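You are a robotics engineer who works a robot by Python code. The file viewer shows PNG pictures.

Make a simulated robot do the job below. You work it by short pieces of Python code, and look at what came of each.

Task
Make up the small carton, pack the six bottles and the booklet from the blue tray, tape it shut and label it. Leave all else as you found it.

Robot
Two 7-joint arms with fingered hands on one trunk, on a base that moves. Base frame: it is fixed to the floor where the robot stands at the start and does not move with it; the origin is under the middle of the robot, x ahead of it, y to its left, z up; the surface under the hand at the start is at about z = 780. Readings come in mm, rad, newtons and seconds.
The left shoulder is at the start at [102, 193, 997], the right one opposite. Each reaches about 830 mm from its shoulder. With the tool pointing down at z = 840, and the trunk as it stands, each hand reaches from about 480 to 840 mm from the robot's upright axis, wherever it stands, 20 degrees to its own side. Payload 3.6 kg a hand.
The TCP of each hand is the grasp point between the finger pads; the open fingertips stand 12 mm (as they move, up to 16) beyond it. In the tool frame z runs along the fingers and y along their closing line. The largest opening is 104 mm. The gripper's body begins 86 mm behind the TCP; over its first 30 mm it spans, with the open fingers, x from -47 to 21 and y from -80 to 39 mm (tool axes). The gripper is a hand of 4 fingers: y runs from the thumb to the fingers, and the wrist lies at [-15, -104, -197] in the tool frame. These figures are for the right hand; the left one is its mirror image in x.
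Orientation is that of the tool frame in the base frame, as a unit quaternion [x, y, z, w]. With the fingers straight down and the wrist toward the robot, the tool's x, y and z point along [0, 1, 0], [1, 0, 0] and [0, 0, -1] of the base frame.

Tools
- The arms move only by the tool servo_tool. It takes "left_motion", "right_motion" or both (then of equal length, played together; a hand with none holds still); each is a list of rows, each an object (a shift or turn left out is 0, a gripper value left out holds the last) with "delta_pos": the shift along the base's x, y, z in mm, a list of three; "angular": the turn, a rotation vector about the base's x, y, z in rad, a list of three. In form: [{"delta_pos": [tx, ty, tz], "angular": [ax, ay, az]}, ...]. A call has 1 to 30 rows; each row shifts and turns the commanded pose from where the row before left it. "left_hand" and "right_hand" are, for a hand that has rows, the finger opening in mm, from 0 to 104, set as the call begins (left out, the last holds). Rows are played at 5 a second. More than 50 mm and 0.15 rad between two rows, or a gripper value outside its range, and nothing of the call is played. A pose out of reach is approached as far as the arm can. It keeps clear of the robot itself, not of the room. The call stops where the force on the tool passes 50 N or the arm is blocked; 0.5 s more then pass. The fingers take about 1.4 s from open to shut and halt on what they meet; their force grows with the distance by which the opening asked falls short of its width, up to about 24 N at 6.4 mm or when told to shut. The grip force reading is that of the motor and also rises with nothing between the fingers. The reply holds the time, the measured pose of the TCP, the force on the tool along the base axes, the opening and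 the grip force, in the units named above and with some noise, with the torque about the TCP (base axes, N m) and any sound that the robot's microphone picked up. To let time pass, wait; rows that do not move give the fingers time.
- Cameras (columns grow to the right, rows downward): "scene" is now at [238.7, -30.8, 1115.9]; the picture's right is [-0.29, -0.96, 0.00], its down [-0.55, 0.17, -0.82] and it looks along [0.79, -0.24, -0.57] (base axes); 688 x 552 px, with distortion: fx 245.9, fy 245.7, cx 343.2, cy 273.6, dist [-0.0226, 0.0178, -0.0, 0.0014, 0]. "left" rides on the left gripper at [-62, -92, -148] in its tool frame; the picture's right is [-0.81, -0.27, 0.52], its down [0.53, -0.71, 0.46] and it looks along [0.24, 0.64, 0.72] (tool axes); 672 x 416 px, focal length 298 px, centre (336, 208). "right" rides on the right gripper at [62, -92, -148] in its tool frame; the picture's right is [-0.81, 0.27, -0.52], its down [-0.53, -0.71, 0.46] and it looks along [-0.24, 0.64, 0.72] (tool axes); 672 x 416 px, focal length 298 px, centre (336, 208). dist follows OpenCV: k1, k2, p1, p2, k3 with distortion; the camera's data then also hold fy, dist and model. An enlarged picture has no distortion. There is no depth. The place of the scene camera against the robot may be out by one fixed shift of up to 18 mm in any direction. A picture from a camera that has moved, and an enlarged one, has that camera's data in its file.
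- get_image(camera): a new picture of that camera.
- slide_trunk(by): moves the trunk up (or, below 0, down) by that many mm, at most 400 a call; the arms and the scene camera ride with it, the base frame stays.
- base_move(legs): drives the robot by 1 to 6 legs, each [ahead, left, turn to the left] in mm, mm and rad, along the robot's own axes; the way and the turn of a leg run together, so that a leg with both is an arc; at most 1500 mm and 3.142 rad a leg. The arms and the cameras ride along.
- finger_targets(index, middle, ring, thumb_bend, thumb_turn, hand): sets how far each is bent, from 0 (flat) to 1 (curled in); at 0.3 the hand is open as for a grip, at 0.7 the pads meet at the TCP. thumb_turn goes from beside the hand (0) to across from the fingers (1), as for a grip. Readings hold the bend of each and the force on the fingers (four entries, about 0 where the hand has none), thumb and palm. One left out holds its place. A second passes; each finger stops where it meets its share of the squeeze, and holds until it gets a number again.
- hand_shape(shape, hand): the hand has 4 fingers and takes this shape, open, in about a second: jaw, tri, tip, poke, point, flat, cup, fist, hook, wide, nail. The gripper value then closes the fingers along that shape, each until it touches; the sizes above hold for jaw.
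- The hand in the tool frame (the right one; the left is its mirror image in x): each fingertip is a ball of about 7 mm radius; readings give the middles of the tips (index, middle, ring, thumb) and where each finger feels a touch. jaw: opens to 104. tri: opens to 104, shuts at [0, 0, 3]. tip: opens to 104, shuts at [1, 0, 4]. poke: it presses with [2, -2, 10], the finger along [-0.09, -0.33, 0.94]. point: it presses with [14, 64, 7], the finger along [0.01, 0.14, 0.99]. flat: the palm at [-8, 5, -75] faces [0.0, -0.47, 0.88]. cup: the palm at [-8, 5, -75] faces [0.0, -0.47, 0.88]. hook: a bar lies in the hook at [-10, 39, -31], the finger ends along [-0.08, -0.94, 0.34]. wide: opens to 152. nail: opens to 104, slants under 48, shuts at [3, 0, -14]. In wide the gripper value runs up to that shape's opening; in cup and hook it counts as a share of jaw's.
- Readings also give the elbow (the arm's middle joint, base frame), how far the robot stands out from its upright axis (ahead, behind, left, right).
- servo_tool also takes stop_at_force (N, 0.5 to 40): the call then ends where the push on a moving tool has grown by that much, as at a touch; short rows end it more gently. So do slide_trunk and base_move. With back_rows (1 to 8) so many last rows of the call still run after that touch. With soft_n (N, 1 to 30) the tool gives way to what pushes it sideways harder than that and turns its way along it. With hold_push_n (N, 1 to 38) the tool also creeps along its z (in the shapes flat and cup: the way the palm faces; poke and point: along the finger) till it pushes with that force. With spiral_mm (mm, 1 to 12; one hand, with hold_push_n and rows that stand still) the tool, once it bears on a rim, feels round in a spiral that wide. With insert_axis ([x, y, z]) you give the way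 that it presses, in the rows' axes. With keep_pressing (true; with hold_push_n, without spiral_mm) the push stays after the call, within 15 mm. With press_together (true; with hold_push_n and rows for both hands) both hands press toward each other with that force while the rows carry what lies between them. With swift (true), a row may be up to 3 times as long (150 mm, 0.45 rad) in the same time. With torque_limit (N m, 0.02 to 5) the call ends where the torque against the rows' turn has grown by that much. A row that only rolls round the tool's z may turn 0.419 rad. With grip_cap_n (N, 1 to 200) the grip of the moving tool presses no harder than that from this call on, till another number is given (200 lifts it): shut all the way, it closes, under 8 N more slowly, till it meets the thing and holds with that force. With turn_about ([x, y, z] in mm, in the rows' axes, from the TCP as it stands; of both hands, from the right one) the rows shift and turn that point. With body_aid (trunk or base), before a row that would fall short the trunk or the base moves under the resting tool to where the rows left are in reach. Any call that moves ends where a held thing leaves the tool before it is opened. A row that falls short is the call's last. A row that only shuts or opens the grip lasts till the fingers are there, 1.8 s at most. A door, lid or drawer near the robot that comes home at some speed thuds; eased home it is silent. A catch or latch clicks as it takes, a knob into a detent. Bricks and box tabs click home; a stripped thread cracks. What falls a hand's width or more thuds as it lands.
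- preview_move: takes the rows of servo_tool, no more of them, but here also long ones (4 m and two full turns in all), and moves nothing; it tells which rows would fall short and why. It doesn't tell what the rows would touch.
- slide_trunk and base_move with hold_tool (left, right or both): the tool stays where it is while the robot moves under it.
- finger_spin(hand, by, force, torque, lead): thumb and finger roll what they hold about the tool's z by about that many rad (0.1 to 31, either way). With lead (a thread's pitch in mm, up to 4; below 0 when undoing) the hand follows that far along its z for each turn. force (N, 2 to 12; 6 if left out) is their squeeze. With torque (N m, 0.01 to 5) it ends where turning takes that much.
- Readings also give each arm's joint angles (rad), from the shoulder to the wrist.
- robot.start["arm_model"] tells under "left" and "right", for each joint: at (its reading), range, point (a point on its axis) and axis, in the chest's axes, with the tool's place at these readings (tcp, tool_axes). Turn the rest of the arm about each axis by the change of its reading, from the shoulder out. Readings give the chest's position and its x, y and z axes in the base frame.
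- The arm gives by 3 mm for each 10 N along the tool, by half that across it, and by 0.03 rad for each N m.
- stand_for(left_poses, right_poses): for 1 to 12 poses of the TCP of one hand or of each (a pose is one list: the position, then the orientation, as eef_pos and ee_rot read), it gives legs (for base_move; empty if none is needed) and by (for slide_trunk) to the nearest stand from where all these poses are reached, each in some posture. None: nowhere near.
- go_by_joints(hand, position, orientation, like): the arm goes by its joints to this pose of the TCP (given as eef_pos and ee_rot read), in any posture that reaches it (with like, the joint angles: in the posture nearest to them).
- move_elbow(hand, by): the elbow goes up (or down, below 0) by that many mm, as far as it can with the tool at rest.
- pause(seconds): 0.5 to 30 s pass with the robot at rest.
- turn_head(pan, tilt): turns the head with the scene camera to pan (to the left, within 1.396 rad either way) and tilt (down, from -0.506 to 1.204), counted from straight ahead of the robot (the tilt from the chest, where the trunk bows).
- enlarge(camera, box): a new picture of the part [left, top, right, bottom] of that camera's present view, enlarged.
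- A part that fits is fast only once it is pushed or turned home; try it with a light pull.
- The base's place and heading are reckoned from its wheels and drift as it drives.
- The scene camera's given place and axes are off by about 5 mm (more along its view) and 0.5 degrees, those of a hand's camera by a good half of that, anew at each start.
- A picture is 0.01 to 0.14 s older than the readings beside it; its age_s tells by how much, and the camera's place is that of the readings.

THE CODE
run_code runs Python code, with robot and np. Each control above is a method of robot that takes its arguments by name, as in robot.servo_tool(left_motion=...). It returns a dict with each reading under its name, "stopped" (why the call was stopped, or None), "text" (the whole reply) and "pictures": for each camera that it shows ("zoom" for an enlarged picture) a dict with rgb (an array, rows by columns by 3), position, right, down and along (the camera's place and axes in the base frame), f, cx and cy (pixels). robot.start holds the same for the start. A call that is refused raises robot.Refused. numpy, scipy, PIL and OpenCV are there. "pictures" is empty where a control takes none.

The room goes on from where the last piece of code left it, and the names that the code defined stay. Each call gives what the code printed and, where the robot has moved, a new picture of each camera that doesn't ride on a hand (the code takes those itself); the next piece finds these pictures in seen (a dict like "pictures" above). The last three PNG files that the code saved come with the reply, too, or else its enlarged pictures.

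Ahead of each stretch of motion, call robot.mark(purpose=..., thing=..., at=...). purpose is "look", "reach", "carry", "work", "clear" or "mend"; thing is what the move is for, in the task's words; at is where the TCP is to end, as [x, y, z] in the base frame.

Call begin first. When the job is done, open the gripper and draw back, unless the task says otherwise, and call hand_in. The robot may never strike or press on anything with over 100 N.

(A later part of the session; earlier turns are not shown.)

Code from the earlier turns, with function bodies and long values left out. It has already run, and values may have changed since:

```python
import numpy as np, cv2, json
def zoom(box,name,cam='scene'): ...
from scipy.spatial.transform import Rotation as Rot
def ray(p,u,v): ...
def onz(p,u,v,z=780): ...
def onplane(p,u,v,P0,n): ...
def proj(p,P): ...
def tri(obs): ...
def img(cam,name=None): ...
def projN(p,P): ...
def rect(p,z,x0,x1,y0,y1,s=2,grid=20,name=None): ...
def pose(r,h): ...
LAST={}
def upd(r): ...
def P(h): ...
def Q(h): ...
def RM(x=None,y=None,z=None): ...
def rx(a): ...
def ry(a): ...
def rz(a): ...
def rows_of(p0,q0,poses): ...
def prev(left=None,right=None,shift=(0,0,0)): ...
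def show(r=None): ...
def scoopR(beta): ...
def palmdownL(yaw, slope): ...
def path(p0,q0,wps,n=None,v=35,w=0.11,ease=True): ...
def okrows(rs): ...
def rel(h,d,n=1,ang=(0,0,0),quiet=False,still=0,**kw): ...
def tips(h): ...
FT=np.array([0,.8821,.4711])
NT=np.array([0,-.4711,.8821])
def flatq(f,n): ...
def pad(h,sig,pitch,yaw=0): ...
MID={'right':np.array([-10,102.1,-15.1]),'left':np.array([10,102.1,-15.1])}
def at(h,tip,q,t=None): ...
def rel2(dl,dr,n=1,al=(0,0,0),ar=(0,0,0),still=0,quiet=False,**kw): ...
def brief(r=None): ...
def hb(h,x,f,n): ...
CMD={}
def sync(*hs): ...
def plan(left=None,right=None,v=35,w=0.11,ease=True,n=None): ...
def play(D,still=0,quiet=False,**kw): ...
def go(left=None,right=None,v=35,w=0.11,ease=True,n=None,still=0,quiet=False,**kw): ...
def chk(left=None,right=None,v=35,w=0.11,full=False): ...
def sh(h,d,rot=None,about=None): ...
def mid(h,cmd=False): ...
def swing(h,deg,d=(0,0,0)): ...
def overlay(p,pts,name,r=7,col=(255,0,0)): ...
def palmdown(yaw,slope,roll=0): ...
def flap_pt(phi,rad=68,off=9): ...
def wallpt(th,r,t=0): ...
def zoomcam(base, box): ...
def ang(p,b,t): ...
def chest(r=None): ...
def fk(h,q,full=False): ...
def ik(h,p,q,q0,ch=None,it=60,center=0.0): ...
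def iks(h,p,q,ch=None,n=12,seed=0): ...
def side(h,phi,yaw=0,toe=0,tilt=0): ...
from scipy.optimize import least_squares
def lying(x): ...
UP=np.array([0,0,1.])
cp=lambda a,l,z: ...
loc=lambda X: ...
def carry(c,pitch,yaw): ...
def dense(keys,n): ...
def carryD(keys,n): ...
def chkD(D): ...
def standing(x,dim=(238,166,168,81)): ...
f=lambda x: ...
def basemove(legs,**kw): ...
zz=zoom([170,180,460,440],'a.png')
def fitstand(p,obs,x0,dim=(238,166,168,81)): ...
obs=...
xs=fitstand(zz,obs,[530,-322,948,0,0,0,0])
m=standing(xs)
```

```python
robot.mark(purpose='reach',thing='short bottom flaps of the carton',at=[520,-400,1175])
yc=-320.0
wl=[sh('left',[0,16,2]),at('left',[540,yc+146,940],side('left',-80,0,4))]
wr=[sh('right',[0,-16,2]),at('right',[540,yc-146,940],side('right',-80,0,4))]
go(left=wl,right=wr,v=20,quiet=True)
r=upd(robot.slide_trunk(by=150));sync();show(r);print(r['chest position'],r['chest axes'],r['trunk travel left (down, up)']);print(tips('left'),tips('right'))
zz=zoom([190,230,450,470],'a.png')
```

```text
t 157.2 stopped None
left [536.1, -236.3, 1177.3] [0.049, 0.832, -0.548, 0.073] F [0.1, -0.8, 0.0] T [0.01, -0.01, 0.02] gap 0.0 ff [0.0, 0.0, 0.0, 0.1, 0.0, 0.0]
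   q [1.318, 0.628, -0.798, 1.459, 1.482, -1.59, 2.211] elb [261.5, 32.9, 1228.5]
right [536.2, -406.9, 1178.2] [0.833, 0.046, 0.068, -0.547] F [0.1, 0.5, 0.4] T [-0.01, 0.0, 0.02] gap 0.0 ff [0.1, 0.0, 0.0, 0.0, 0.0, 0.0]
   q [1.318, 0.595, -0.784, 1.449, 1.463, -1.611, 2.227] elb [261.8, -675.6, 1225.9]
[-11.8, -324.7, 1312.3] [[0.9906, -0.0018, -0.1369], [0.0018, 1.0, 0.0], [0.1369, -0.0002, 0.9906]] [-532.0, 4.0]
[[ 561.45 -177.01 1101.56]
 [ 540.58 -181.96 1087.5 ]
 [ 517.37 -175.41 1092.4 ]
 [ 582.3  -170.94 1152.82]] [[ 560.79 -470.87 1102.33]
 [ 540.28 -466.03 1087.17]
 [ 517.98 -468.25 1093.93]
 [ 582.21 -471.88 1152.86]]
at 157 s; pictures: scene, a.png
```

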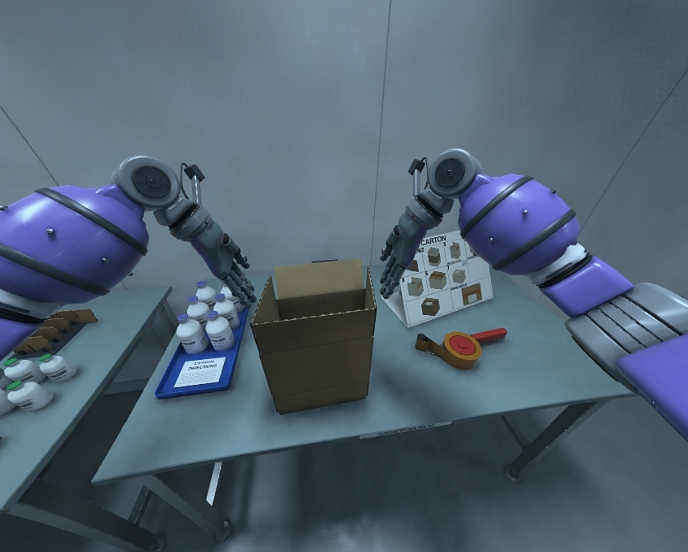

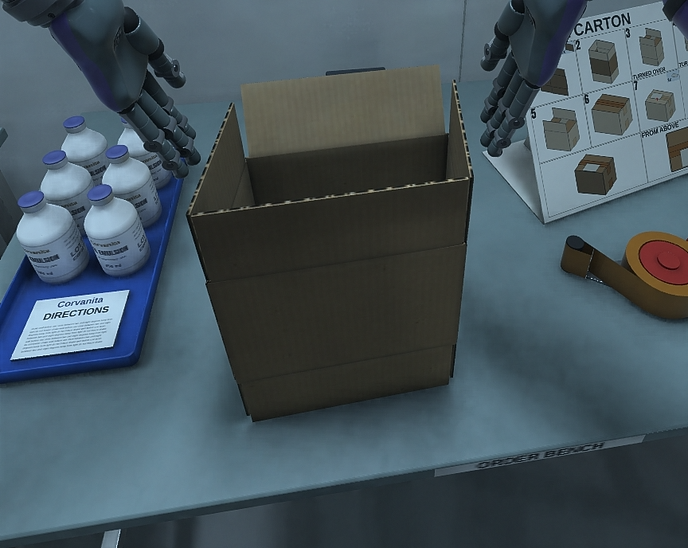

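```python
obs=dict(ntl=(190,216),ntr=(470,178),nhl=(206,284),nhr=(467,243),nll=(237,385),nlr=(453,346),nbl=(253,421),nbr=(448,384),wfl=(231,103),wfr=(455,80))
f=lambda x:np.concatenate([proj(zz,standing([x[0],x[1],780+x[5]/2+x[6],x[2],0,0,x[3]],(x[7],x[4],x[5],x[6]))[k])-v for k,v in obs.items()])
s=least_squares(f,[532,-320,0,0,166,168,81,238]);print(s.x,np.abs(s.fun).max())
Lc=img('left','b.png');Rc=img('right','c.png')
```

```text
[ 533.41 -325.06    5.05   -9.83  165.48  166.94   82.68  239.1 ] 3.5339484977421307
at 157 s; pictures: b.png, c.png
```

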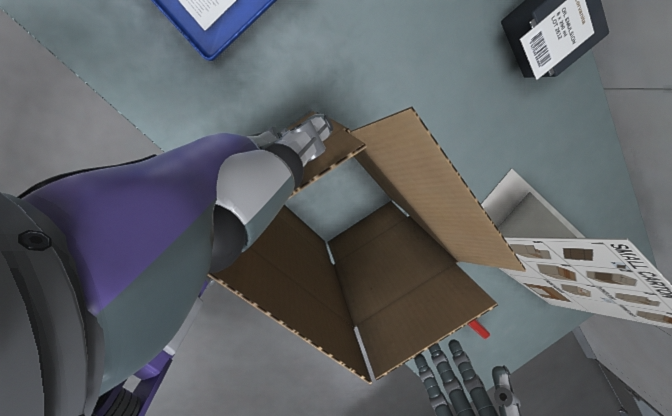

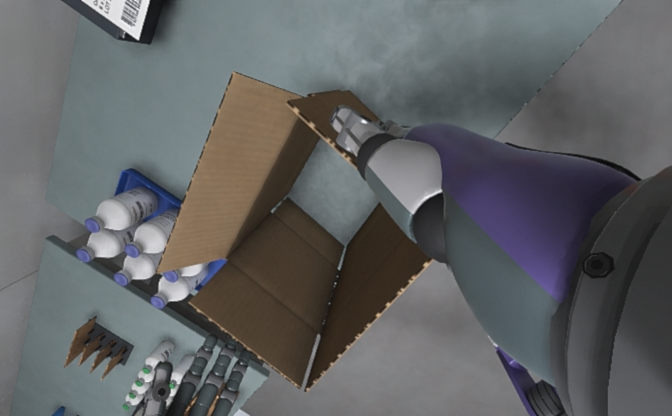

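```python
BC=np.array([533.4,-325.0,0]);ZH=1026.7
def minor_tip(h,phi,yawL,yawW,rad=62,off=9,dx=4):
    s=1 if h=='left' else -1;a=np.radians(phi)
    hinge=BC+s*118*rz(yawL).apply([0,1,0])+ZH*UP;nin=-s*rz(yawW).apply([0,1,0])
    return hinge+rad*(np.sin(a)*nin+np.cos(a)*UP)+off*(-np.cos(a)*nin+np.sin(a)*UP)+dx*rz(yawW).apply([1,0,0])
def minorD(phis,yl,yw,toe=4):
    return {h:[at(h,minor_tip(h,p,a,b),side(h,-80,0,toe)) for p,a,b in zip(phis,yl,yw)] for h in('left','right')}
W=minorD([-6,10,30,50,70,90],[5,5,4,3,2,1],[-4.8,-4.8,-4,-3,-2,-1])
chk(left=W['left'],right=W['right'],v=12)
robot.mark(purpose='work',thing='short bottom flaps of the carton',at=list(W['right'][-1][0]))
go(left=W['left'],right=W['right'],v=12,still=2)
zz=zoom([220,240,420,430],'a.png')
Lc=img('left','b.png')
```

```text
12 rows: every row is in reach
t 160.5 None
left [528.6, -326.9, 1131.3] F [-0.2, 3.0, 7.0] ff [0.0, 7.6, 0.0, 0.0, 0.0, 0.0] bend [0.0, 0.0, 0.0, 0.32, 0.0]
   tips [[554.0, -264.2, 1058.4], [535.2, -259.7, 1043.2], [511.5, -262.7, 1049.2], [574.6, -260.4, 1109.9]]
right [535.1, -321.4, 1130.0] F [-0.4, -1.6, 2.8] ff [0.1, 3.2, 0.0, 0.1, 0.0, 0.0] bend [0.0, 0.03, 0.0, 0.7, 0.0]
   tips [[561.0, -383.8, 1056.0], [539.2, -377.7, 1042.1], [516.9, -383.7, 1046.9], [580.8, -387.4, 1106.8]]
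at 160 s; pictures: scene, a.png, b.png
```

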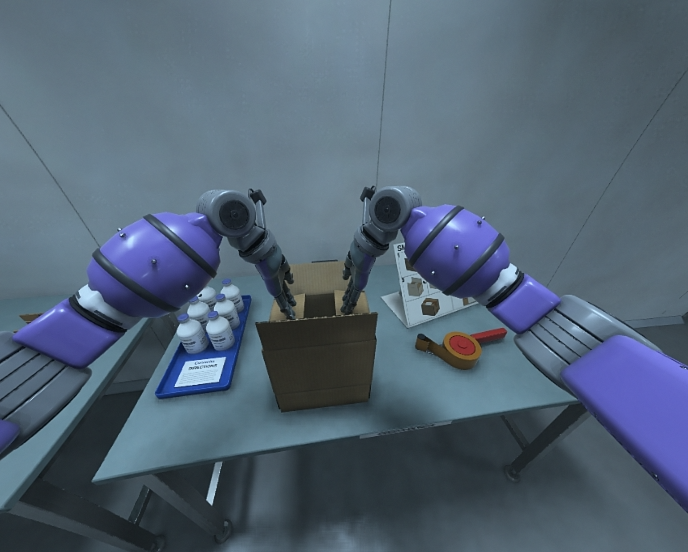

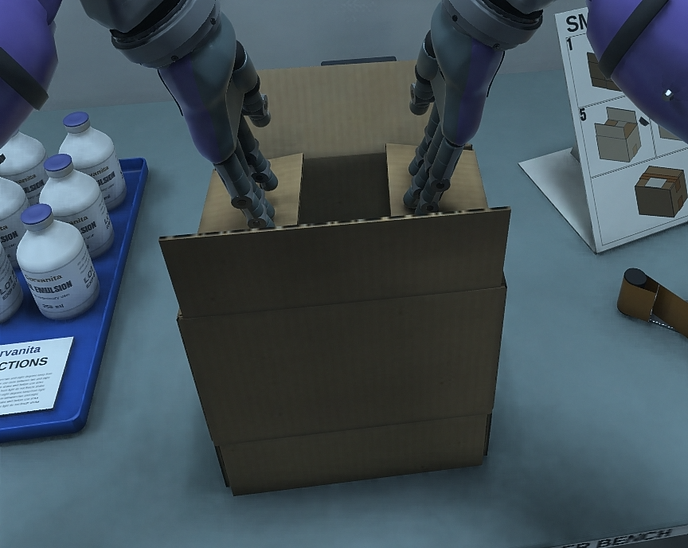

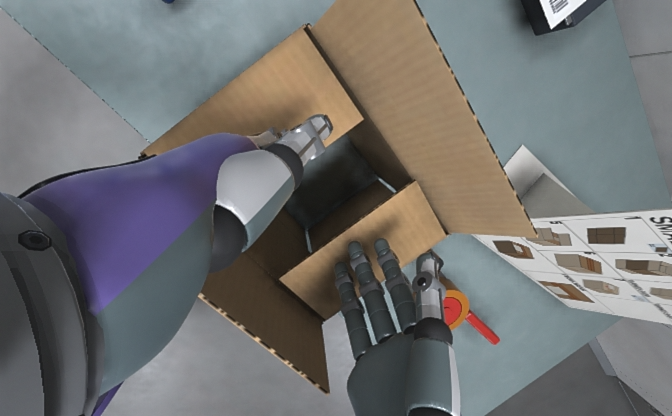

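```python
Rc=img('right','a.png')
zl=zoom([260,100,480,340],'b.png',cam='left')
zr=zoom([190,100,420,340],'c.png',cam='right')
```

```text
at 160 s; pictures: a.png, b.png, c.png
```

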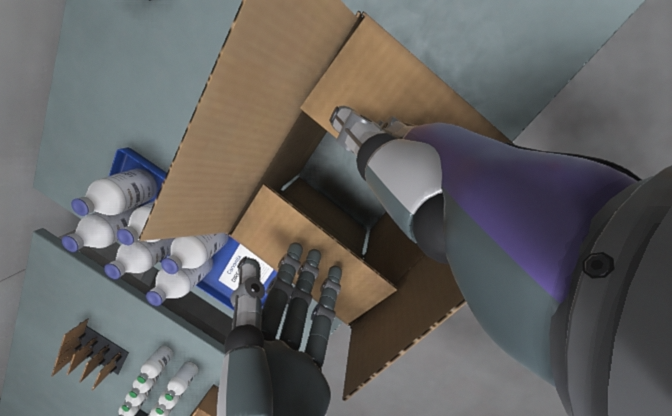

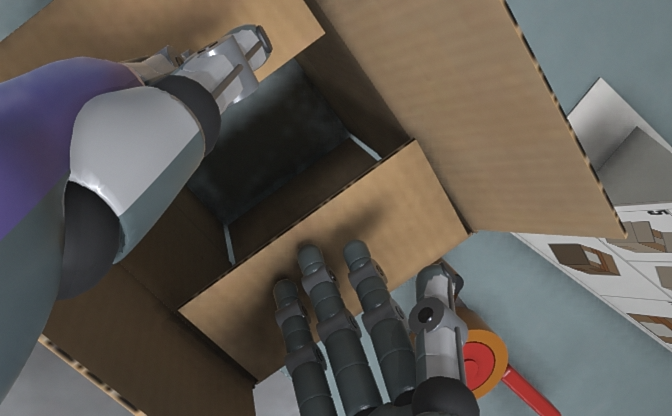

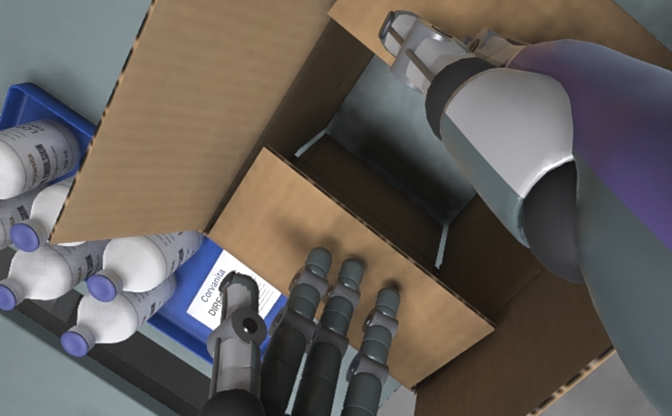

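```python
W=minorD([100,110],[1,1],[0,0])
go(left=W['left'],right=W['right'],v=7,still=2)
zz=zoom([220,240,420,430],'a.png')
zl=zoom([260,100,480,340],'b.png',cam='left')
zr=zoom([190,100,420,340],'c.png',cam='right')
```

```text
t 162.4 None
left [530.7, -327.5, 1109.2] F [-0.2, -1.4, 2.7] ff [0.1, 3.2, 0.0, 0.0, 0.0, 0.0] bend [0.0, 0.03, 0.0, 0.32, 0.0]
   tips [[555.9, -266.8, 1034.6], [536.4, -267.4, 1023.4], [513.4, -265.4, 1025.5], [576.8, -261.7, 1085.9]]
right [533.8, -320.7, 1109.7] F [0.9, 1.1, 2.6] ff [0.0, 2.7, 0.0, 0.0, 0.0, 0.0] bend [0.0, 0.0, 0.0, 0.7, 0.0]
   tips [[559.9, -382.2, 1035.0], [540.2, -385.0, 1022.2], [515.9, -382.1, 1025.9], [579.7, -386.3, 1085.8]]
at 163 s; pictures: scene, a.png, b.png, c.png
```

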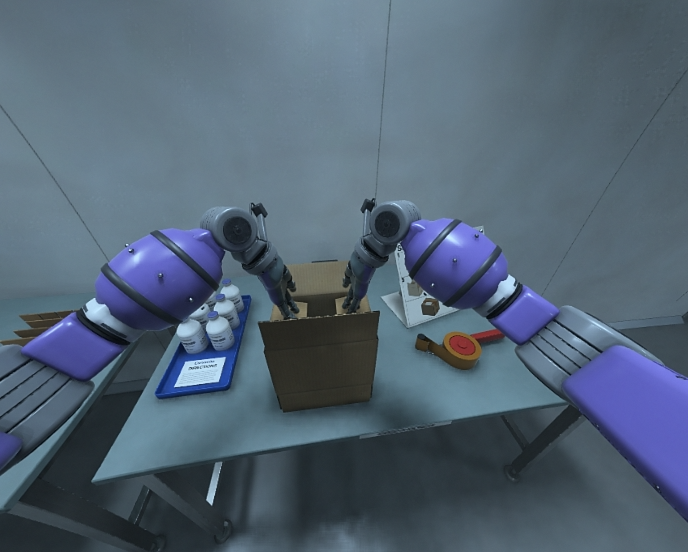

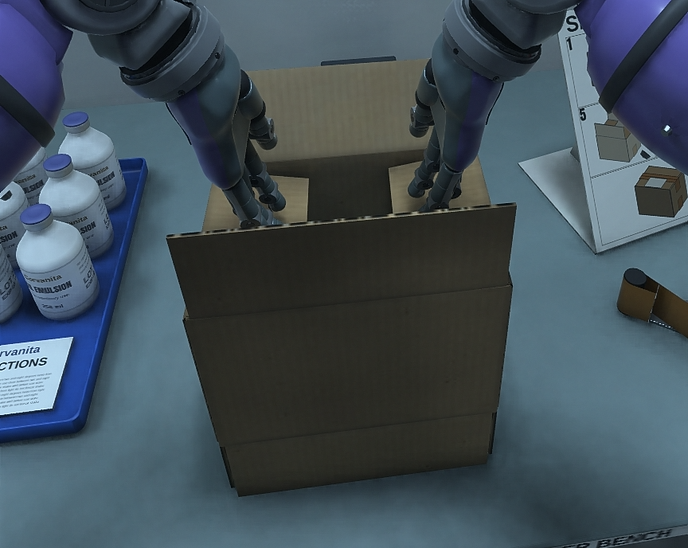

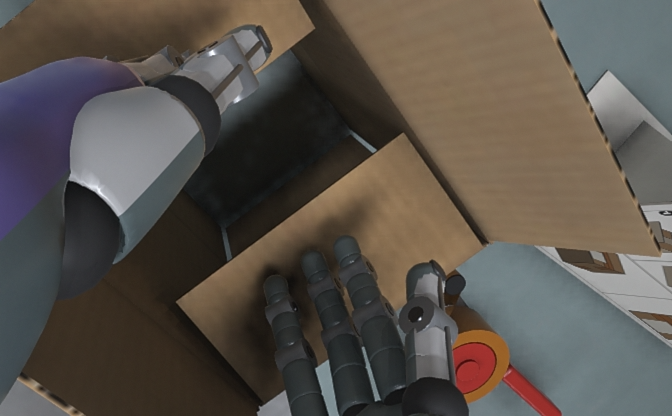

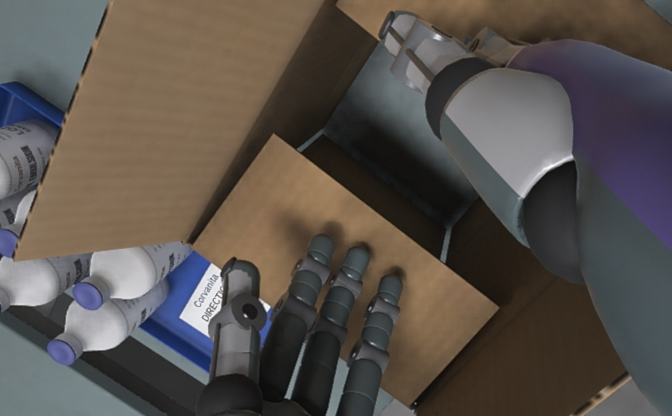

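```python
W=minorD([125,140,157],[1]*3,[0]*3,toe=0)
chk(left=W['left'],right=W['right'],v=9)
go(left=W['left'],right=W['right'],v=9,still=4)
zl=zoom([220,60,520,380],'b.png',cam='left')
W=minorD([135,110,92],[1]*3,[0]*3,toe=0)
go(left=W['left'],right=W['right'],v=14,still=3)
zz=zoom([220,240,420,430],'a.png')
zl=zoom([220,60,520,380],'c.png',cam='left')
```

```text
8 rows: every row is in reach
t 165.7 None
left [531.5, -305.7, 1061.0] F [-0.1, -3.2, 2.2] ff [0.1, 3.0, 0.1, 0.1, 0.0, 0.0] bend [0.0, 0.0, 0.0, 0.32, 0.0]
   tips [[555.8, -239.9, 990.5], [535.9, -233.9, 976.7], [513.4, -238.6, 981.4], [576.6, -237.7, 1042.1]]
right [535.1, -342.9, 1064.1] F [1.2, 3.7, 0.6] ff [0.0, 3.4, 0.0, 0.1, 0.0, 0.0] bend [0.0, 0.0, 0.0, 0.7, 0.0]
   tips [[560.2, -409.1, 993.3], [540.8, -408.4, 977.8], [516.2, -409.0, 984.1], [580.0, -410.5, 1044.2]]
t 167.9 None
left [531.1, -334.3, 1120.9] F [-0.6, 0.2, 0.5] ff [0.0, 0.1, 0.0, 0.1, 0.1, 0.0] bend [0.0, 0.0, 0.0, 0.32, 0.0]
   tips [[555.4, -268.3, 1050.6], [536.7, -267.1, 1036.6], [512.9, -267.0, 1041.5], [576.1, -266.3, 1102.2]]
right [537.4, -315.1, 1123.5] F [0.3, -0.4, 0.8] ff [0.0, 0.0, 0.1, 0.0, 0.1, 0.1] bend [0.0, 0.0, 0.0, 0.7, 0.0]
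   tips [[562.8, -381.9, 1053.3], [542.0, -381.2, 1037.6], [519.8, -381.7, 1043.2], [582.6, -382.7, 1104.2]]
at 168 s; pictures: scene, b.png, a.png, c.png
```

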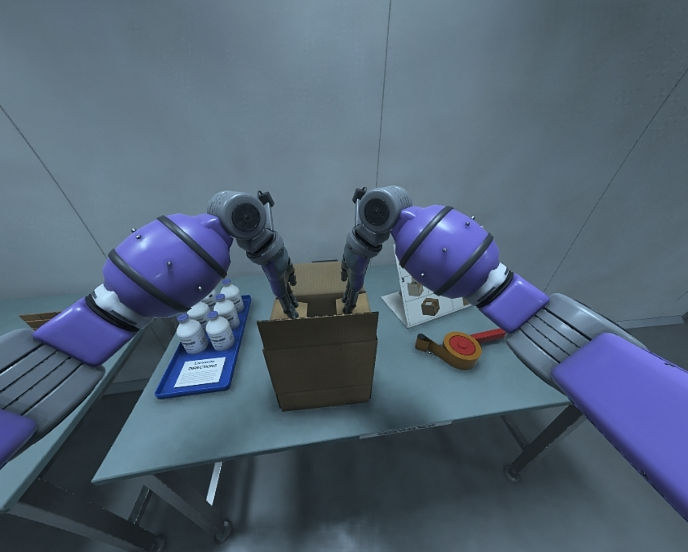

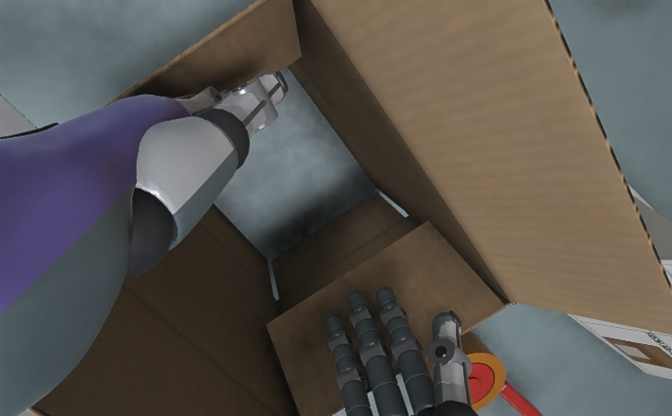

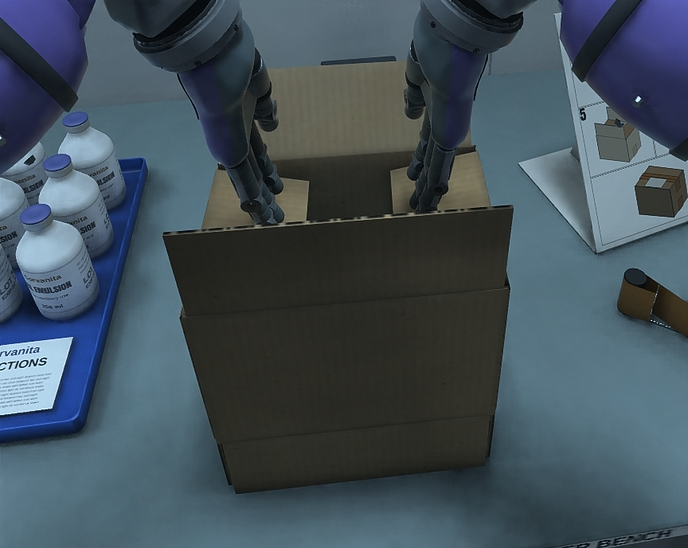

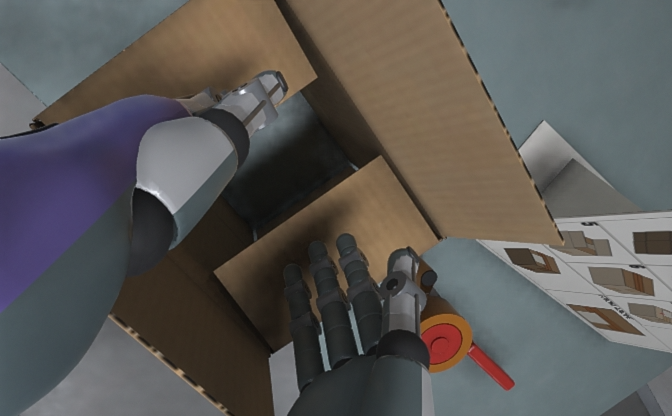

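```python
robot.mark(purpose='reach',thing='long bottom flaps of the carton',at=[690,-290,1190])
yc=-326
ql=side('left',-75,0,15);qr=side('right',-80,0,15)
wl=[at('left',[532,-272,1100],side('left',-80,0,6)),at('left',[490,-290,1140],side('left',-78,0,12)),at('left',[400,yc+12,1140],ql)]
wr=[at('right',[540,-376,1100],side('right',-80,0,6)),at('right',[580,-355,1128],side('right',-80,0,12)),at('right',[625,yc-12,1128],qr)]
chk(left=wl,right=wr,v=25)
go(left=wl,right=wr,v=25,quiet=True);sync()
zz=zoom([220,240,420,430],'a.png')
Lc=img('left','b.png');Rc=img('right','c.png')
```

```text
11 rows: every row is in reach
at 171 s; pictures: scene, a.png, b.png, c.png
```

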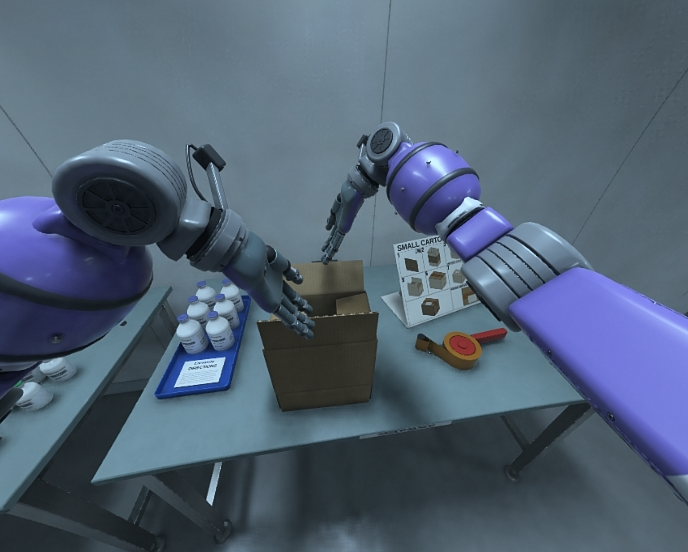

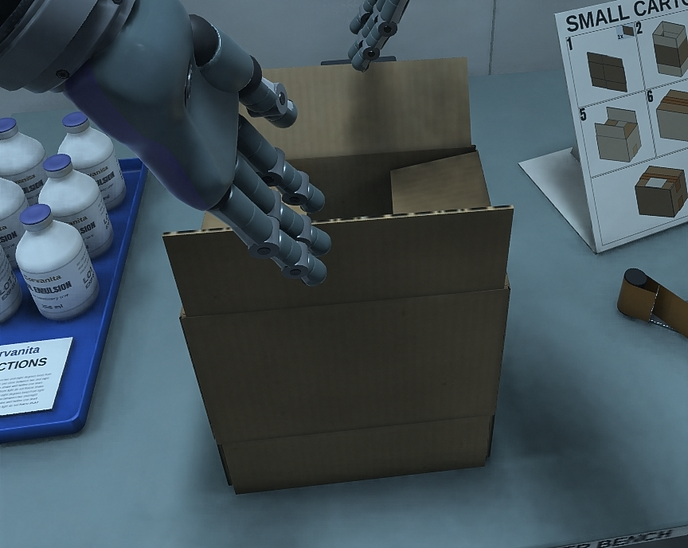

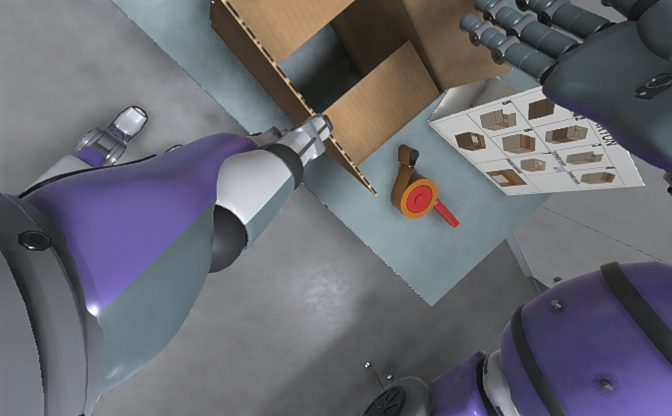

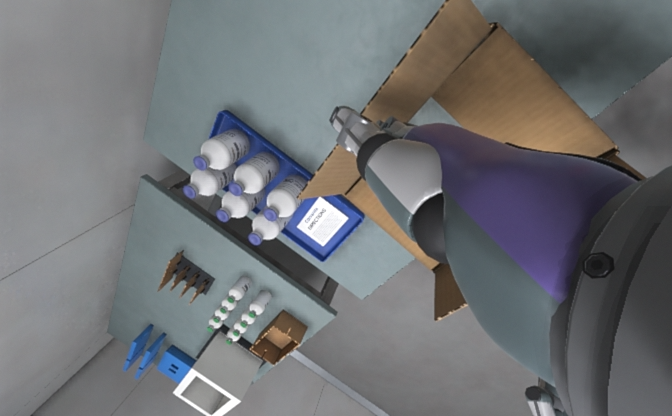

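```python
DIM=(239,166,167,82.5)
def boxpts(x):
    cx,cy,yaw,sk,an,af=x;L,W,H,F=DIM
    m=standing([cx,cy,780+H/2+F,yaw,0,0,sk],DIM);l=rz(yaw).apply([0,1,0]);n=rz(yaw).apply([1,0,0]);u=rz(yaw+sk).apply([1,0,0])
    d=lambda a,s:F*(s*np.sin(np.radians(a))*n+np.cos(np.radians(a))*UP)
    m['ntl']=m['nhl']-5*l+d(an,1);m['ntr']=m['nhr']+5*l+d(an,1)
    m['fhr']=m['nhr']+W*u;m['fhl']=m['nhl']+W*u;m['ftr']=m['fhr']+5*l+d(af,-1);m['ftl']=m['fhl']-5*l+d(af,-1)
    return m
obs=dict(ntl=(164,235),ntr=(514,207),nhl=(180,318),nhr=(510,287),nll=(216,443),nlr=(495,413),nbl=(236,493),nbr=(486,465),fhr=(476,147),ftr=(467,58))
f=lambda x:np.concatenate([proj(zz,boxpts(x)[k])-v for k,v in obs.items()])
s=least_squares(f,[532,-325,0,0,-15,-33]);print(s.x,np.abs(s.fun).max());BX=s.x
```

```text
[ 534.72 -326.62    0.65   -1.9    -1.92  -27.86] 2.153127860281643
at 171 s; pictures: none, as the robot has not moved
```

```python
r=upd(robot.base_move(legs=[[60,0,0]],hold_tool='left'));sync();print(r['stopped'],r['robot x, y, heading'],mid('left'),mid('right'))
TIPS={'right':np.array([[12,96.6,-24.3],[-11,106.3,-19],[-33.3,97.5,-24.1]]),'left':np.array([[-12.4,95.8,-24.2],[11,106,-18.8],[33.3,95.9,-23.4]])}
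BC=np.array([BX[0],BX[1],0]);ZM=1029.5
bx=rz(BX[2]).apply([1,0,0]);by=rz(BX[2]).apply([0,1,0])
def major_pose(h,phi,q,rad,yoff,clear=8.5,ref=0,s=None,zm=None):
    s=s or (1 if h=='left' else -1);a=np.radians(phi)
    hinge=BC-s*81.5*bx+(zm or ZM)*UP+yoff*by;d=s*np.sin(a)*bx+np.cos(a)*UP;m=-s*np.cos(a)*bx+np.sin(a)*UP
    T=q.apply(TIPS[h]);p=hinge+rad*d-T[ref]
    return (p+m*(clear-((p+T-hinge)@m).min()),q)
def far_edge_pose(phi,q,yoff,gap=0):
    a=np.radians(phi);hinge=BC+81.5*bx+ZM*UP+yoff*by;e=hinge+82*(-np.sin(a)*bx+np.cos(a)*UP)
    return (e+(13+gap)*bx-20*UP-q.apply(TIPS['right'][2]),q)
qr2=side('right',-70,0,15);qr3=side('right',-62,0,15)
WL0=[major_pose('left',-2,ql,66,11,clear=16)];WR0=[far_edge_pose(-28,qr,-11,gap=6)]
WL=[major_pose('left',p,ql,66,y) for p,y in((-2,11),(12,11),(26,11),(40,11),(55,12),(72,16),(88,22))]
WR=[far_edge_pose(-28,qr,-11),far_edge_pose(-10,qr,-11)]+[major_pose('right',p,q,66,y,ref=2) for p,q,y in((8,qr,-11),(28,qr,-11),(48,qr,-12),(69,qr2,-16),(88,qr3,-22))]
for a,b in zip(WL0+WL,WR0+WR): print((a[0]+a[1].apply(MID['left'])).round(),(b[0]+b[1].apply(MID['right'])).round())
chk(left=[sh('left',[8,0,-10])]+WL0+WL,right=[sh('right',[8,0,-10])]+WR0+WR,v=14)
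```

```text
None [60.7, -323.8, -0.003] [ 398.11 -311.13 1142.35] [ 685.46 -338.9  1132.32]
[ 415. -320. 1078.] [ 697. -333. 1076.]
[ 423. -320. 1078.] [ 691. -333. 1076.]
[ 439. -319. 1079.] [ 667. -333. 1085.]
[ 455. -319. 1076.] [ 639. -334. 1090.]
[ 469. -319. 1069.] [ 617. -334. 1086.]
[ 481. -318. 1060.] [ 597. -335. 1074.]
[ 490. -314. 1051.] [ 582. -339. 1060.]
[ 498. -308. 1040.] [ 575. -345. 1042.]
18 rows: every row is in reach
at 173 s; pictures: scene
```

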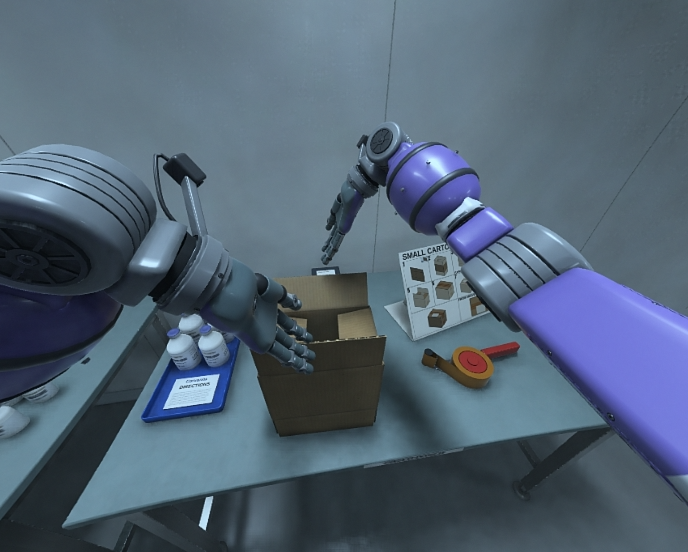

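```python
go(left=[sh('left',[10,-5,-15])]+WL0,right=[sh('right',[11,3,-12])]+WR0,v=18,quiet=True)
robot.mark(purpose='work',thing='long bottom flaps of the carton',at=list(WR[-1][0]))
go(left=WL[:4],right=WR[:4],v=10,still=1)
zz=zoom([220,250,420,450],'a.png')
```

```text
t 176.8 None
left [452.6, -362.3, 1169.6] F [-6.9, -0.4, 4.0] ff [7.4, 0.0, 0.0, 0.1, 0.0, 0.1] bend [0.04, 0.0, 0.0, 0.32, 0.0]
   tips [[484.4, -320.2, 1089.9], [466.8, -318.4, 1071.8], [443.8, -316.7, 1074.7], [502.9, -303.3, 1138.0]]
right [608.5, -290.3, 1189.0] F [4.7, 0.4, 1.3] ff [0.0, 0.0, 4.3, 0.0, 0.0, 0.0] bend [0.0, 0.0, 0.01, 0.7, 0.0]
   tips [[637.2, -335.8, 1104.4], [616.4, -332.1, 1089.2], [593.8, -334.5, 1094.8], [657.0, -348.5, 1153.8]]
at 177 s; pictures: scene, a.png
```

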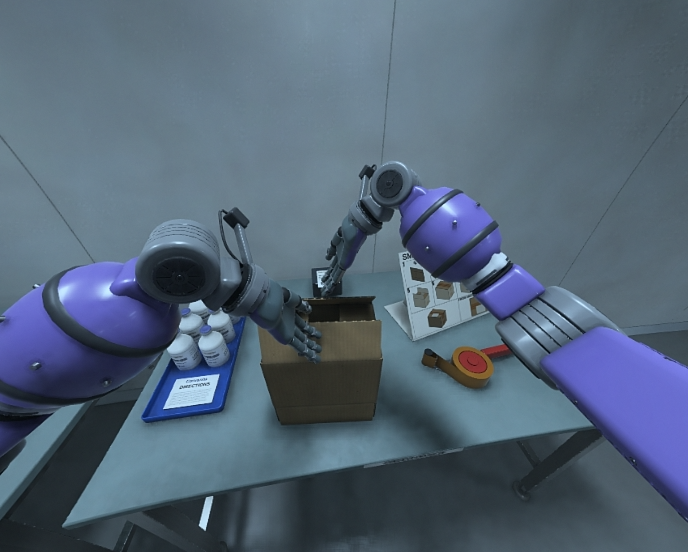

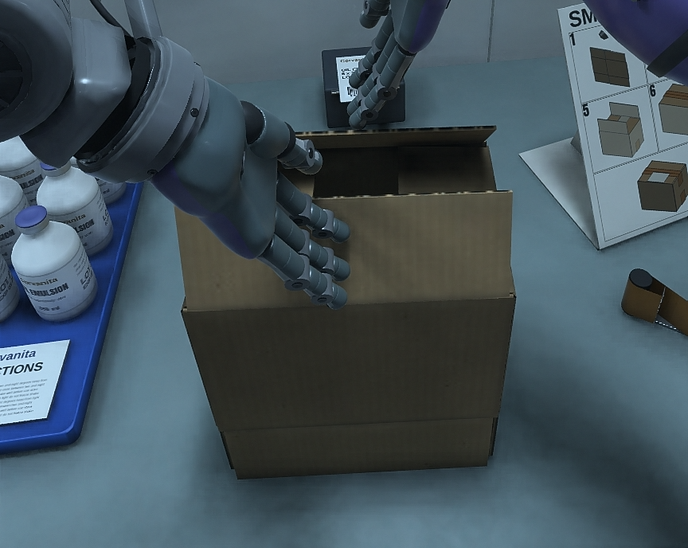

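```python
def boxpts2(x):
    cx,cy,cz,yaw,pitch,roll,an,af=x;L,W,H,F=DIM
    m=standing([cx,cy,cz,yaw,pitch,roll,-1.9],DIM);R=rz(yaw)*ry(pitch)*rx(roll);l=R.apply([0,1,0]);n=R.apply([1,0,0]);up=R.apply([0,0,1]);u=(R*rz(-1.9)).apply([1,0,0])
    d=lambda a,s:F*(s*np.sin(np.radians(a))*n+np.cos(np.radians(a))*up)
    m['ntl']=m['nhl']-5*l+d(an,1);m['ntr']=m['nhr']+5*l+d(an,1)
    m['fhr']=m['nhr']+W*u;m['fhl']=m['nhl']+W*u;m['ftr']=m['fhr']+5*l+d(af,-1);m['ftl']=m['fhl']-5*l+d(af,-1)
    return m
obs=dict(nhl=(182,311),nhr=(516,295),nll=(218,431),nlr=(498,416),nbl=(238,478),nbr=(487,465),ntr=(512,191),ftr=(496,126))
f=lambda x:np.concatenate([proj(zz,boxpts2(x)[k])-v for k,v in obs.items()])
s=least_squares(f,[532,-325,946,0,0,0,35,25]);print(s.x,np.abs(s.fun).max());m=boxpts2(s.x)
for k in('nbl','nbr','nhl','nhr','fhr','ftr'):print(k,m[k])
```

```text
[ 555.87 -331.71  943.26   -2.7     0.14    0.07   18.77   38.98] 1.1732273327954204
nbl [ 478.14 -210.45  777.61]
nbr [ 467.33 -439.19  777.32]
nhl [ 478.98 -205.8  1027.11]
nhr [ 467.7  -444.53 1026.81]
fhr [ 633.16 -457.85 1026.4 ]
ftr [ 581.71 -450.5  1090.66]
at 177 s; pictures: none, as the robot has not moved
```

```python
BC=np.array([556,-331.7,0]);bx=rz(-2.7).apply([1,0,0]);by=rz(-2.7).apply([0,1,0]);ZM=1028.5
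WL=[major_pose('left',p,ql,r_,y) for p,r_,y in((32,62,14),(45,65,14),(58,66,14))]
WR=[major_pose('right',p,q,r_,y,ref=2) for p,q,r_,y in((44,qr,74,-4),(52,qr,70,-8),(62,qr2,68,-12))]
go(left=WL,right=WR,v=8,still=1)
zz=zoom([220,250,420,450],'a.png')
```

```text
t 179.4 None
left [488.1, -361.4, 1158.2] F [0.5, -0.3, 0.4] ff [0.0, 0.0, 0.0, 0.1, 0.0, 0.0] bend [0.0, 0.0, 0.0, 0.32, 0.0]
   tips [[523.1, -314.9, 1076.5], [504.0, -317.9, 1060.5], [481.0, -316.1, 1063.0], [539.2, -302.9, 1127.1]]
right [579.2, -299.7, 1164.2] F [-0.2, 0.1, -0.9] ff [0.0, 0.0, 0.0, 0.1, 0.0, 0.0] bend [0.0, 0.0, 0.02, 0.7, 0.0]
   tips [[620.9, -345.7, 1085.6], [602.9, -342.0, 1067.2], [579.2, -341.4, 1071.4], [632.5, -358.2, 1137.5]]
at 179 s; pictures: scene, a.png
```

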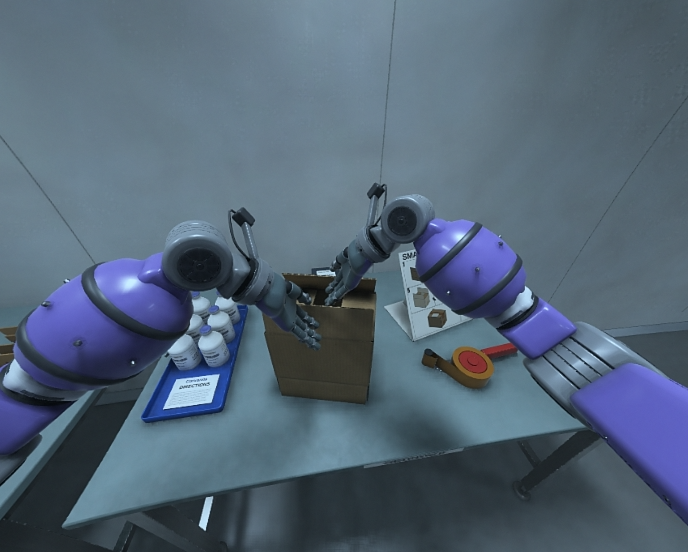

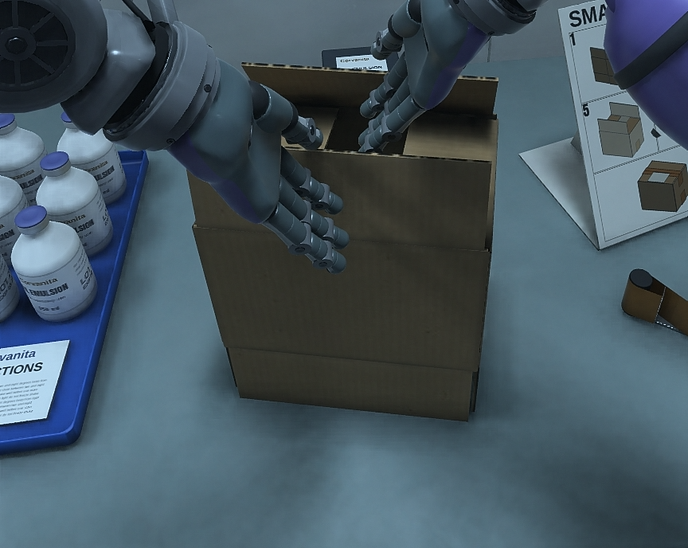

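```python
obs=dict(nhl=(193,226),nhr=(490,251),nll=(227,347),nlr=(478,372),nbl=(241,398),nbr=(468,421),ntr=(491,161),ftr=(498,79),ftl=(243,63),fhr=(498,117))
f=lambda x:np.concatenate([proj(zz,boxpts(x)[k])-v for k,v in obs.items()])
s=least_squares(f,[620,-335,-10,-2,5,5]);print(s.x,np.abs(s.fun).max());BX=s.x
m=boxpts(BX)
for k in('ntl','ntr','ftl','ftr'):print(k,m[k])
print(tips('left'),tips('right'))
```

```text
[ 612.42 -337.79  -12.01   -2.07    8.24   28.44] 3.1253419220882677
ntl [ 567.3  -208.07 1111.15]
ntr [ 519.65 -432.06 1111.15]
ftl [ 678.32 -237.81 1102.04]
ftr [ 630.67 -461.8  1102.04]
[[ 523.14 -314.95 1076.51]
 [ 504.04 -317.91 1060.53]
 [ 481.   -316.09 1063.02]
 [ 539.24 -302.87 1127.14]] [[ 620.93 -345.69 1085.57]
 [ 602.85 -342.05 1067.21]
 [ 579.16 -341.38 1071.41]
 [ 632.54 -358.21 1137.49]]
at 179 s; pictures: none, as the robot has not moved
```

```python
def handpts(h,p,q):
    s=1 if h=='right' else -1
    L_=[(12,74,-67,8),(-11,85,-67,8),(-33,75,-67,8),(41,28,-68,9),(10,35,-68,10),(-11,40,-68,10),(-30,35,-68,10),(10,-5,-78,16),(-28,-5,-78,16),(30,-20,-72,14),(20,-50,-80,20),(-25,-50,-85,20),(-15,-100,-100,36),(-15,-184,-125,58),(62,-151,-87,26)]
    return [(p+q.apply(np.array([s*x,0,0])+f*FT+n*NT),r) for x,f,n,r in L_]
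def boxdist(X,c,yaw,half):
    d=np.abs(rz(-yaw).apply(X-np.array(c)))-np.array(half)
    return np.linalg.norm(np.maximum(d,0))+min(d.max(),0)
def clearance(h,poses,c,yaw,half):
    return [round(min(boxdist(X,c,yaw,half)-r for X,r in handpts(h,p,q))) for p,q in poses]
BC=np.array([BX[0],BX[1],0]);BY=BX[2];bx=rz(BY).apply([1,0,0]);by=rz(BY).apply([0,1,0]);ZM=1029
def palm_on(h,X,slope,yaw,back=40,lift=0):
    R=rz(BY)*ry(slope)*rz(yaw);f=R.apply([1,0,0]);n=R.apply([0,0,-1]);q=flatq(f,n)
    return at(h,np.array(X)+back*f-(7+lift)*n,q)
def edge(s,phi,y): 
    a=np.radians(phi);return BC-s*82*bx+ZM*UP+y*by+82*(s*np.sin(a)*bx+np.cos(a)*UP)
hl=palm_on('left',edge(1,8,62),-15,-35,lift=12);hr=palm_on('right',edge(-1,28,-62),20,35,lift=12)
def mixq(a,b,t): return Rot.from_rotvec(t*(b*a.inv()).as_rotvec())*a
wl=[at('left',[485,-300,1125],mixq(Q('left'),hl[1],0.25)),at('left',[545,-290,1150],mixq(Q('left'),hl[1],0.75)),hl]
wr=[at('right',[606,-350,1130],mixq(Q('right'),hr[1],0.1)),at('right',[640,-380,1150],mixq(Q('right'),hr[1],0.6)),hr]
R_,n,D=plan(wl,wr,v=28,w=0.12)
for h in D: print(h,clearance(h,D[h],[*BC[:2],945],BY,[83,120,166]))
chk(left=wl,right=wr,v=28,w=0.12)
```

```text
left [5, 15, 24, 32, 40, 44, 40, 37, 35, 34, 33, 30, 26, 24, 22, 22, 22, 24, 25, 25, 22, 16, 11, 8]
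right [-39, -10, 8, 12, 15, 17, 18, 19, 20, 21, 22, 22, 23, 24, 24, 24, 22, 20, 16, 11, 5, -1, -8, -10]
24 rows: every row is in reach
at 179 s; pictures: scene
```

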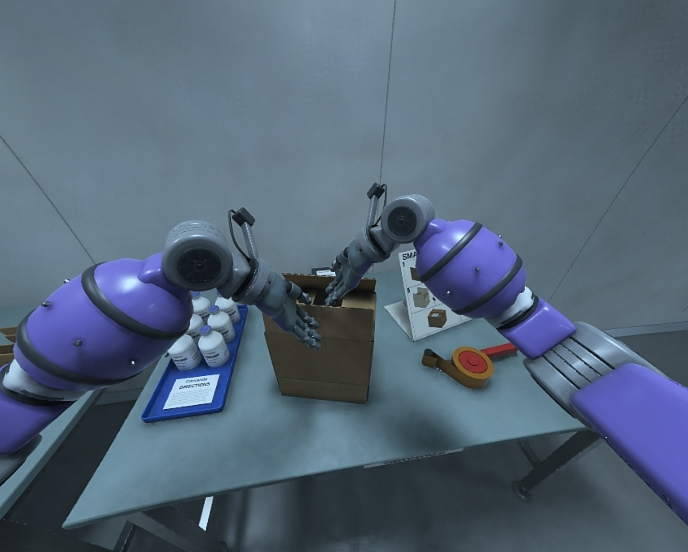

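```python
robot.mark(purpose='mend',thing='long bottom flaps of the carton',at=list(hr[0]))
go(left=wl,right=wr,v=28,w=0.12,still=1);print([CMD[h][0]-P(h) for h in CMD]);sync()
zz=zoom([220,230,420,430],'a.png')
Lc=img('left','b.png');Rc=img('right','c.png')
```

```text
t 185.3 None
left [530.2, -241.7, 1055.4] F [-0.6, -0.9, -0.2] ff [0.1, 0.0, 0.0, 0.1, 0.1, 0.0] bend [0.0, 0.0, 0.0, 0.32, 0.0]
   tips [[551.9, -299.6, 1134.4], [575.2, -292.0, 1139.8], [585.1, -271.0, 1140.8], [501.1, -285.6, 1120.4]]
right [581.0, -410.7, 1072.4] F [-0.4, -0.5, -0.3] ff [0.1, 0.0, 0.0, 0.0, 0.0, 0.0] bend [0.0, 0.0, 0.02, 0.7, 0.0]
   tips [[663.2, -374.8, 1117.1], [681.4, -391.5, 1108.7], [677.5, -414.8, 1104.4], [612.6, -367.2, 1136.4]]
[array([ 1.05,  1.53, -2.2 ]), array([ 2.05, -1.3 , -1.24])]
at 185 s; pictures: scene, a.png, b.png, c.png
```

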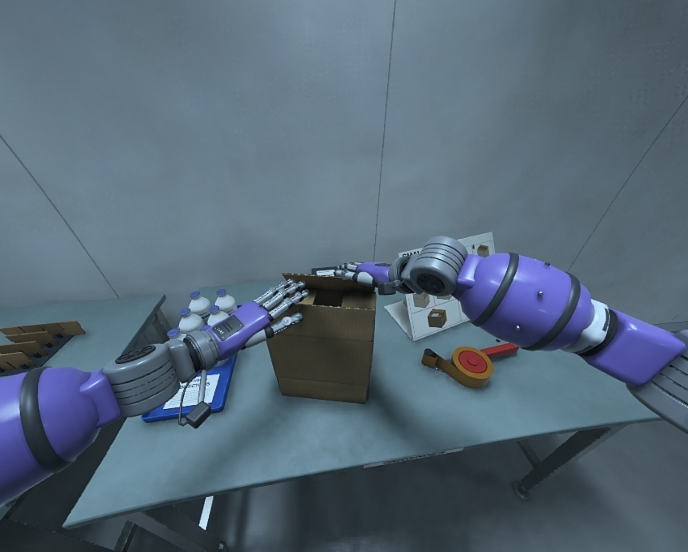

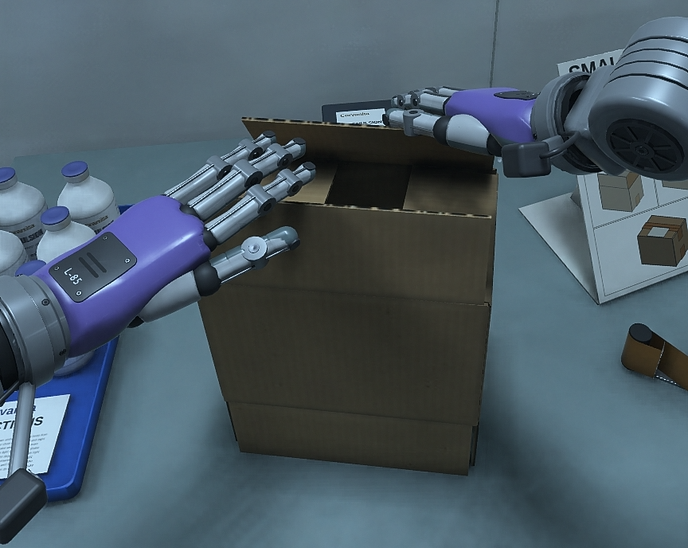

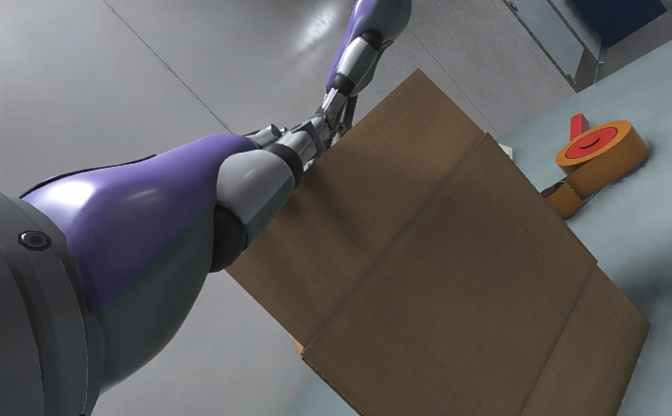

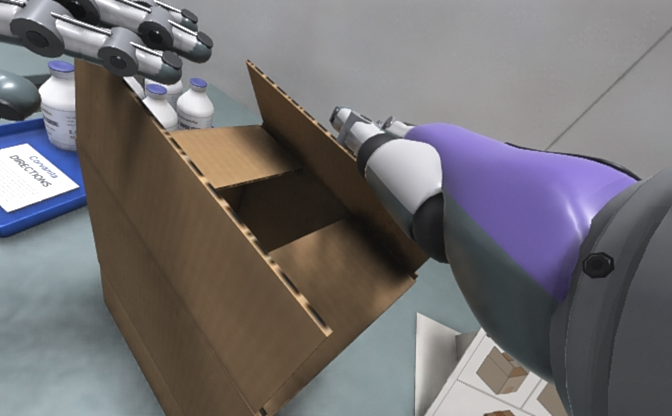

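```python
def edge(s,phi,y,rad=82): 
    a=np.radians(phi);return BC-s*82*bx+ZM*UP+y*by+rad*(s*np.sin(a)*bx+np.cos(a)*UP)
robot.mark(purpose='work',thing='long bottom flaps of the carton',at=[560,-400,1000])
wl=[palm_on('left',edge(1,p,62,r_),-15,-35) for p,r_ in((8,82),(10,75),(22,75),(36,76),(50,77))]
wr=[palm_on('right',edge(-1,p,-62,r_),20,35) for p,r_ in((28,82),(30,78),(40,78),(50,79),(60,79))]
go(left=wl[:1],right=wr[:1],n=2,quiet=True)
go(left=wl[1:],right=wr[1:],v=7,still=1)
zz=zoom([220,240,420,440],'a.png');Rc=img('right','c.png')
```

```text
t 188.8 None
left [581.7, -250.1, 1011.8] F [-0.5, -1.5, 7.3] ff [6.9, 0.0, 0.0, 0.1, 0.0, 0.0] bend [0.0, 0.0, 0.01, 0.32, 0.0]
   tips [[604.1, -307.6, 1090.1], [626.1, -299.7, 1097.0], [636.5, -276.7, 1097.5], [552.1, -293.4, 1077.0]]
right [550.7, -404.7, 1027.1] F [1.7, -0.8, 4.2] ff [3.1, 0.0, 0.1, 0.0, 1.3, 0.0] bend [0.0, 0.0, 0.0, 0.32, 0.01]
   tips [[633.2, -369.9, 1074.5], [650.8, -385.8, 1064.3], [648.6, -409.9, 1062.7], [583.7, -362.1, 1091.6]]
at 189 s; pictures: scene, a.png, c.png
```

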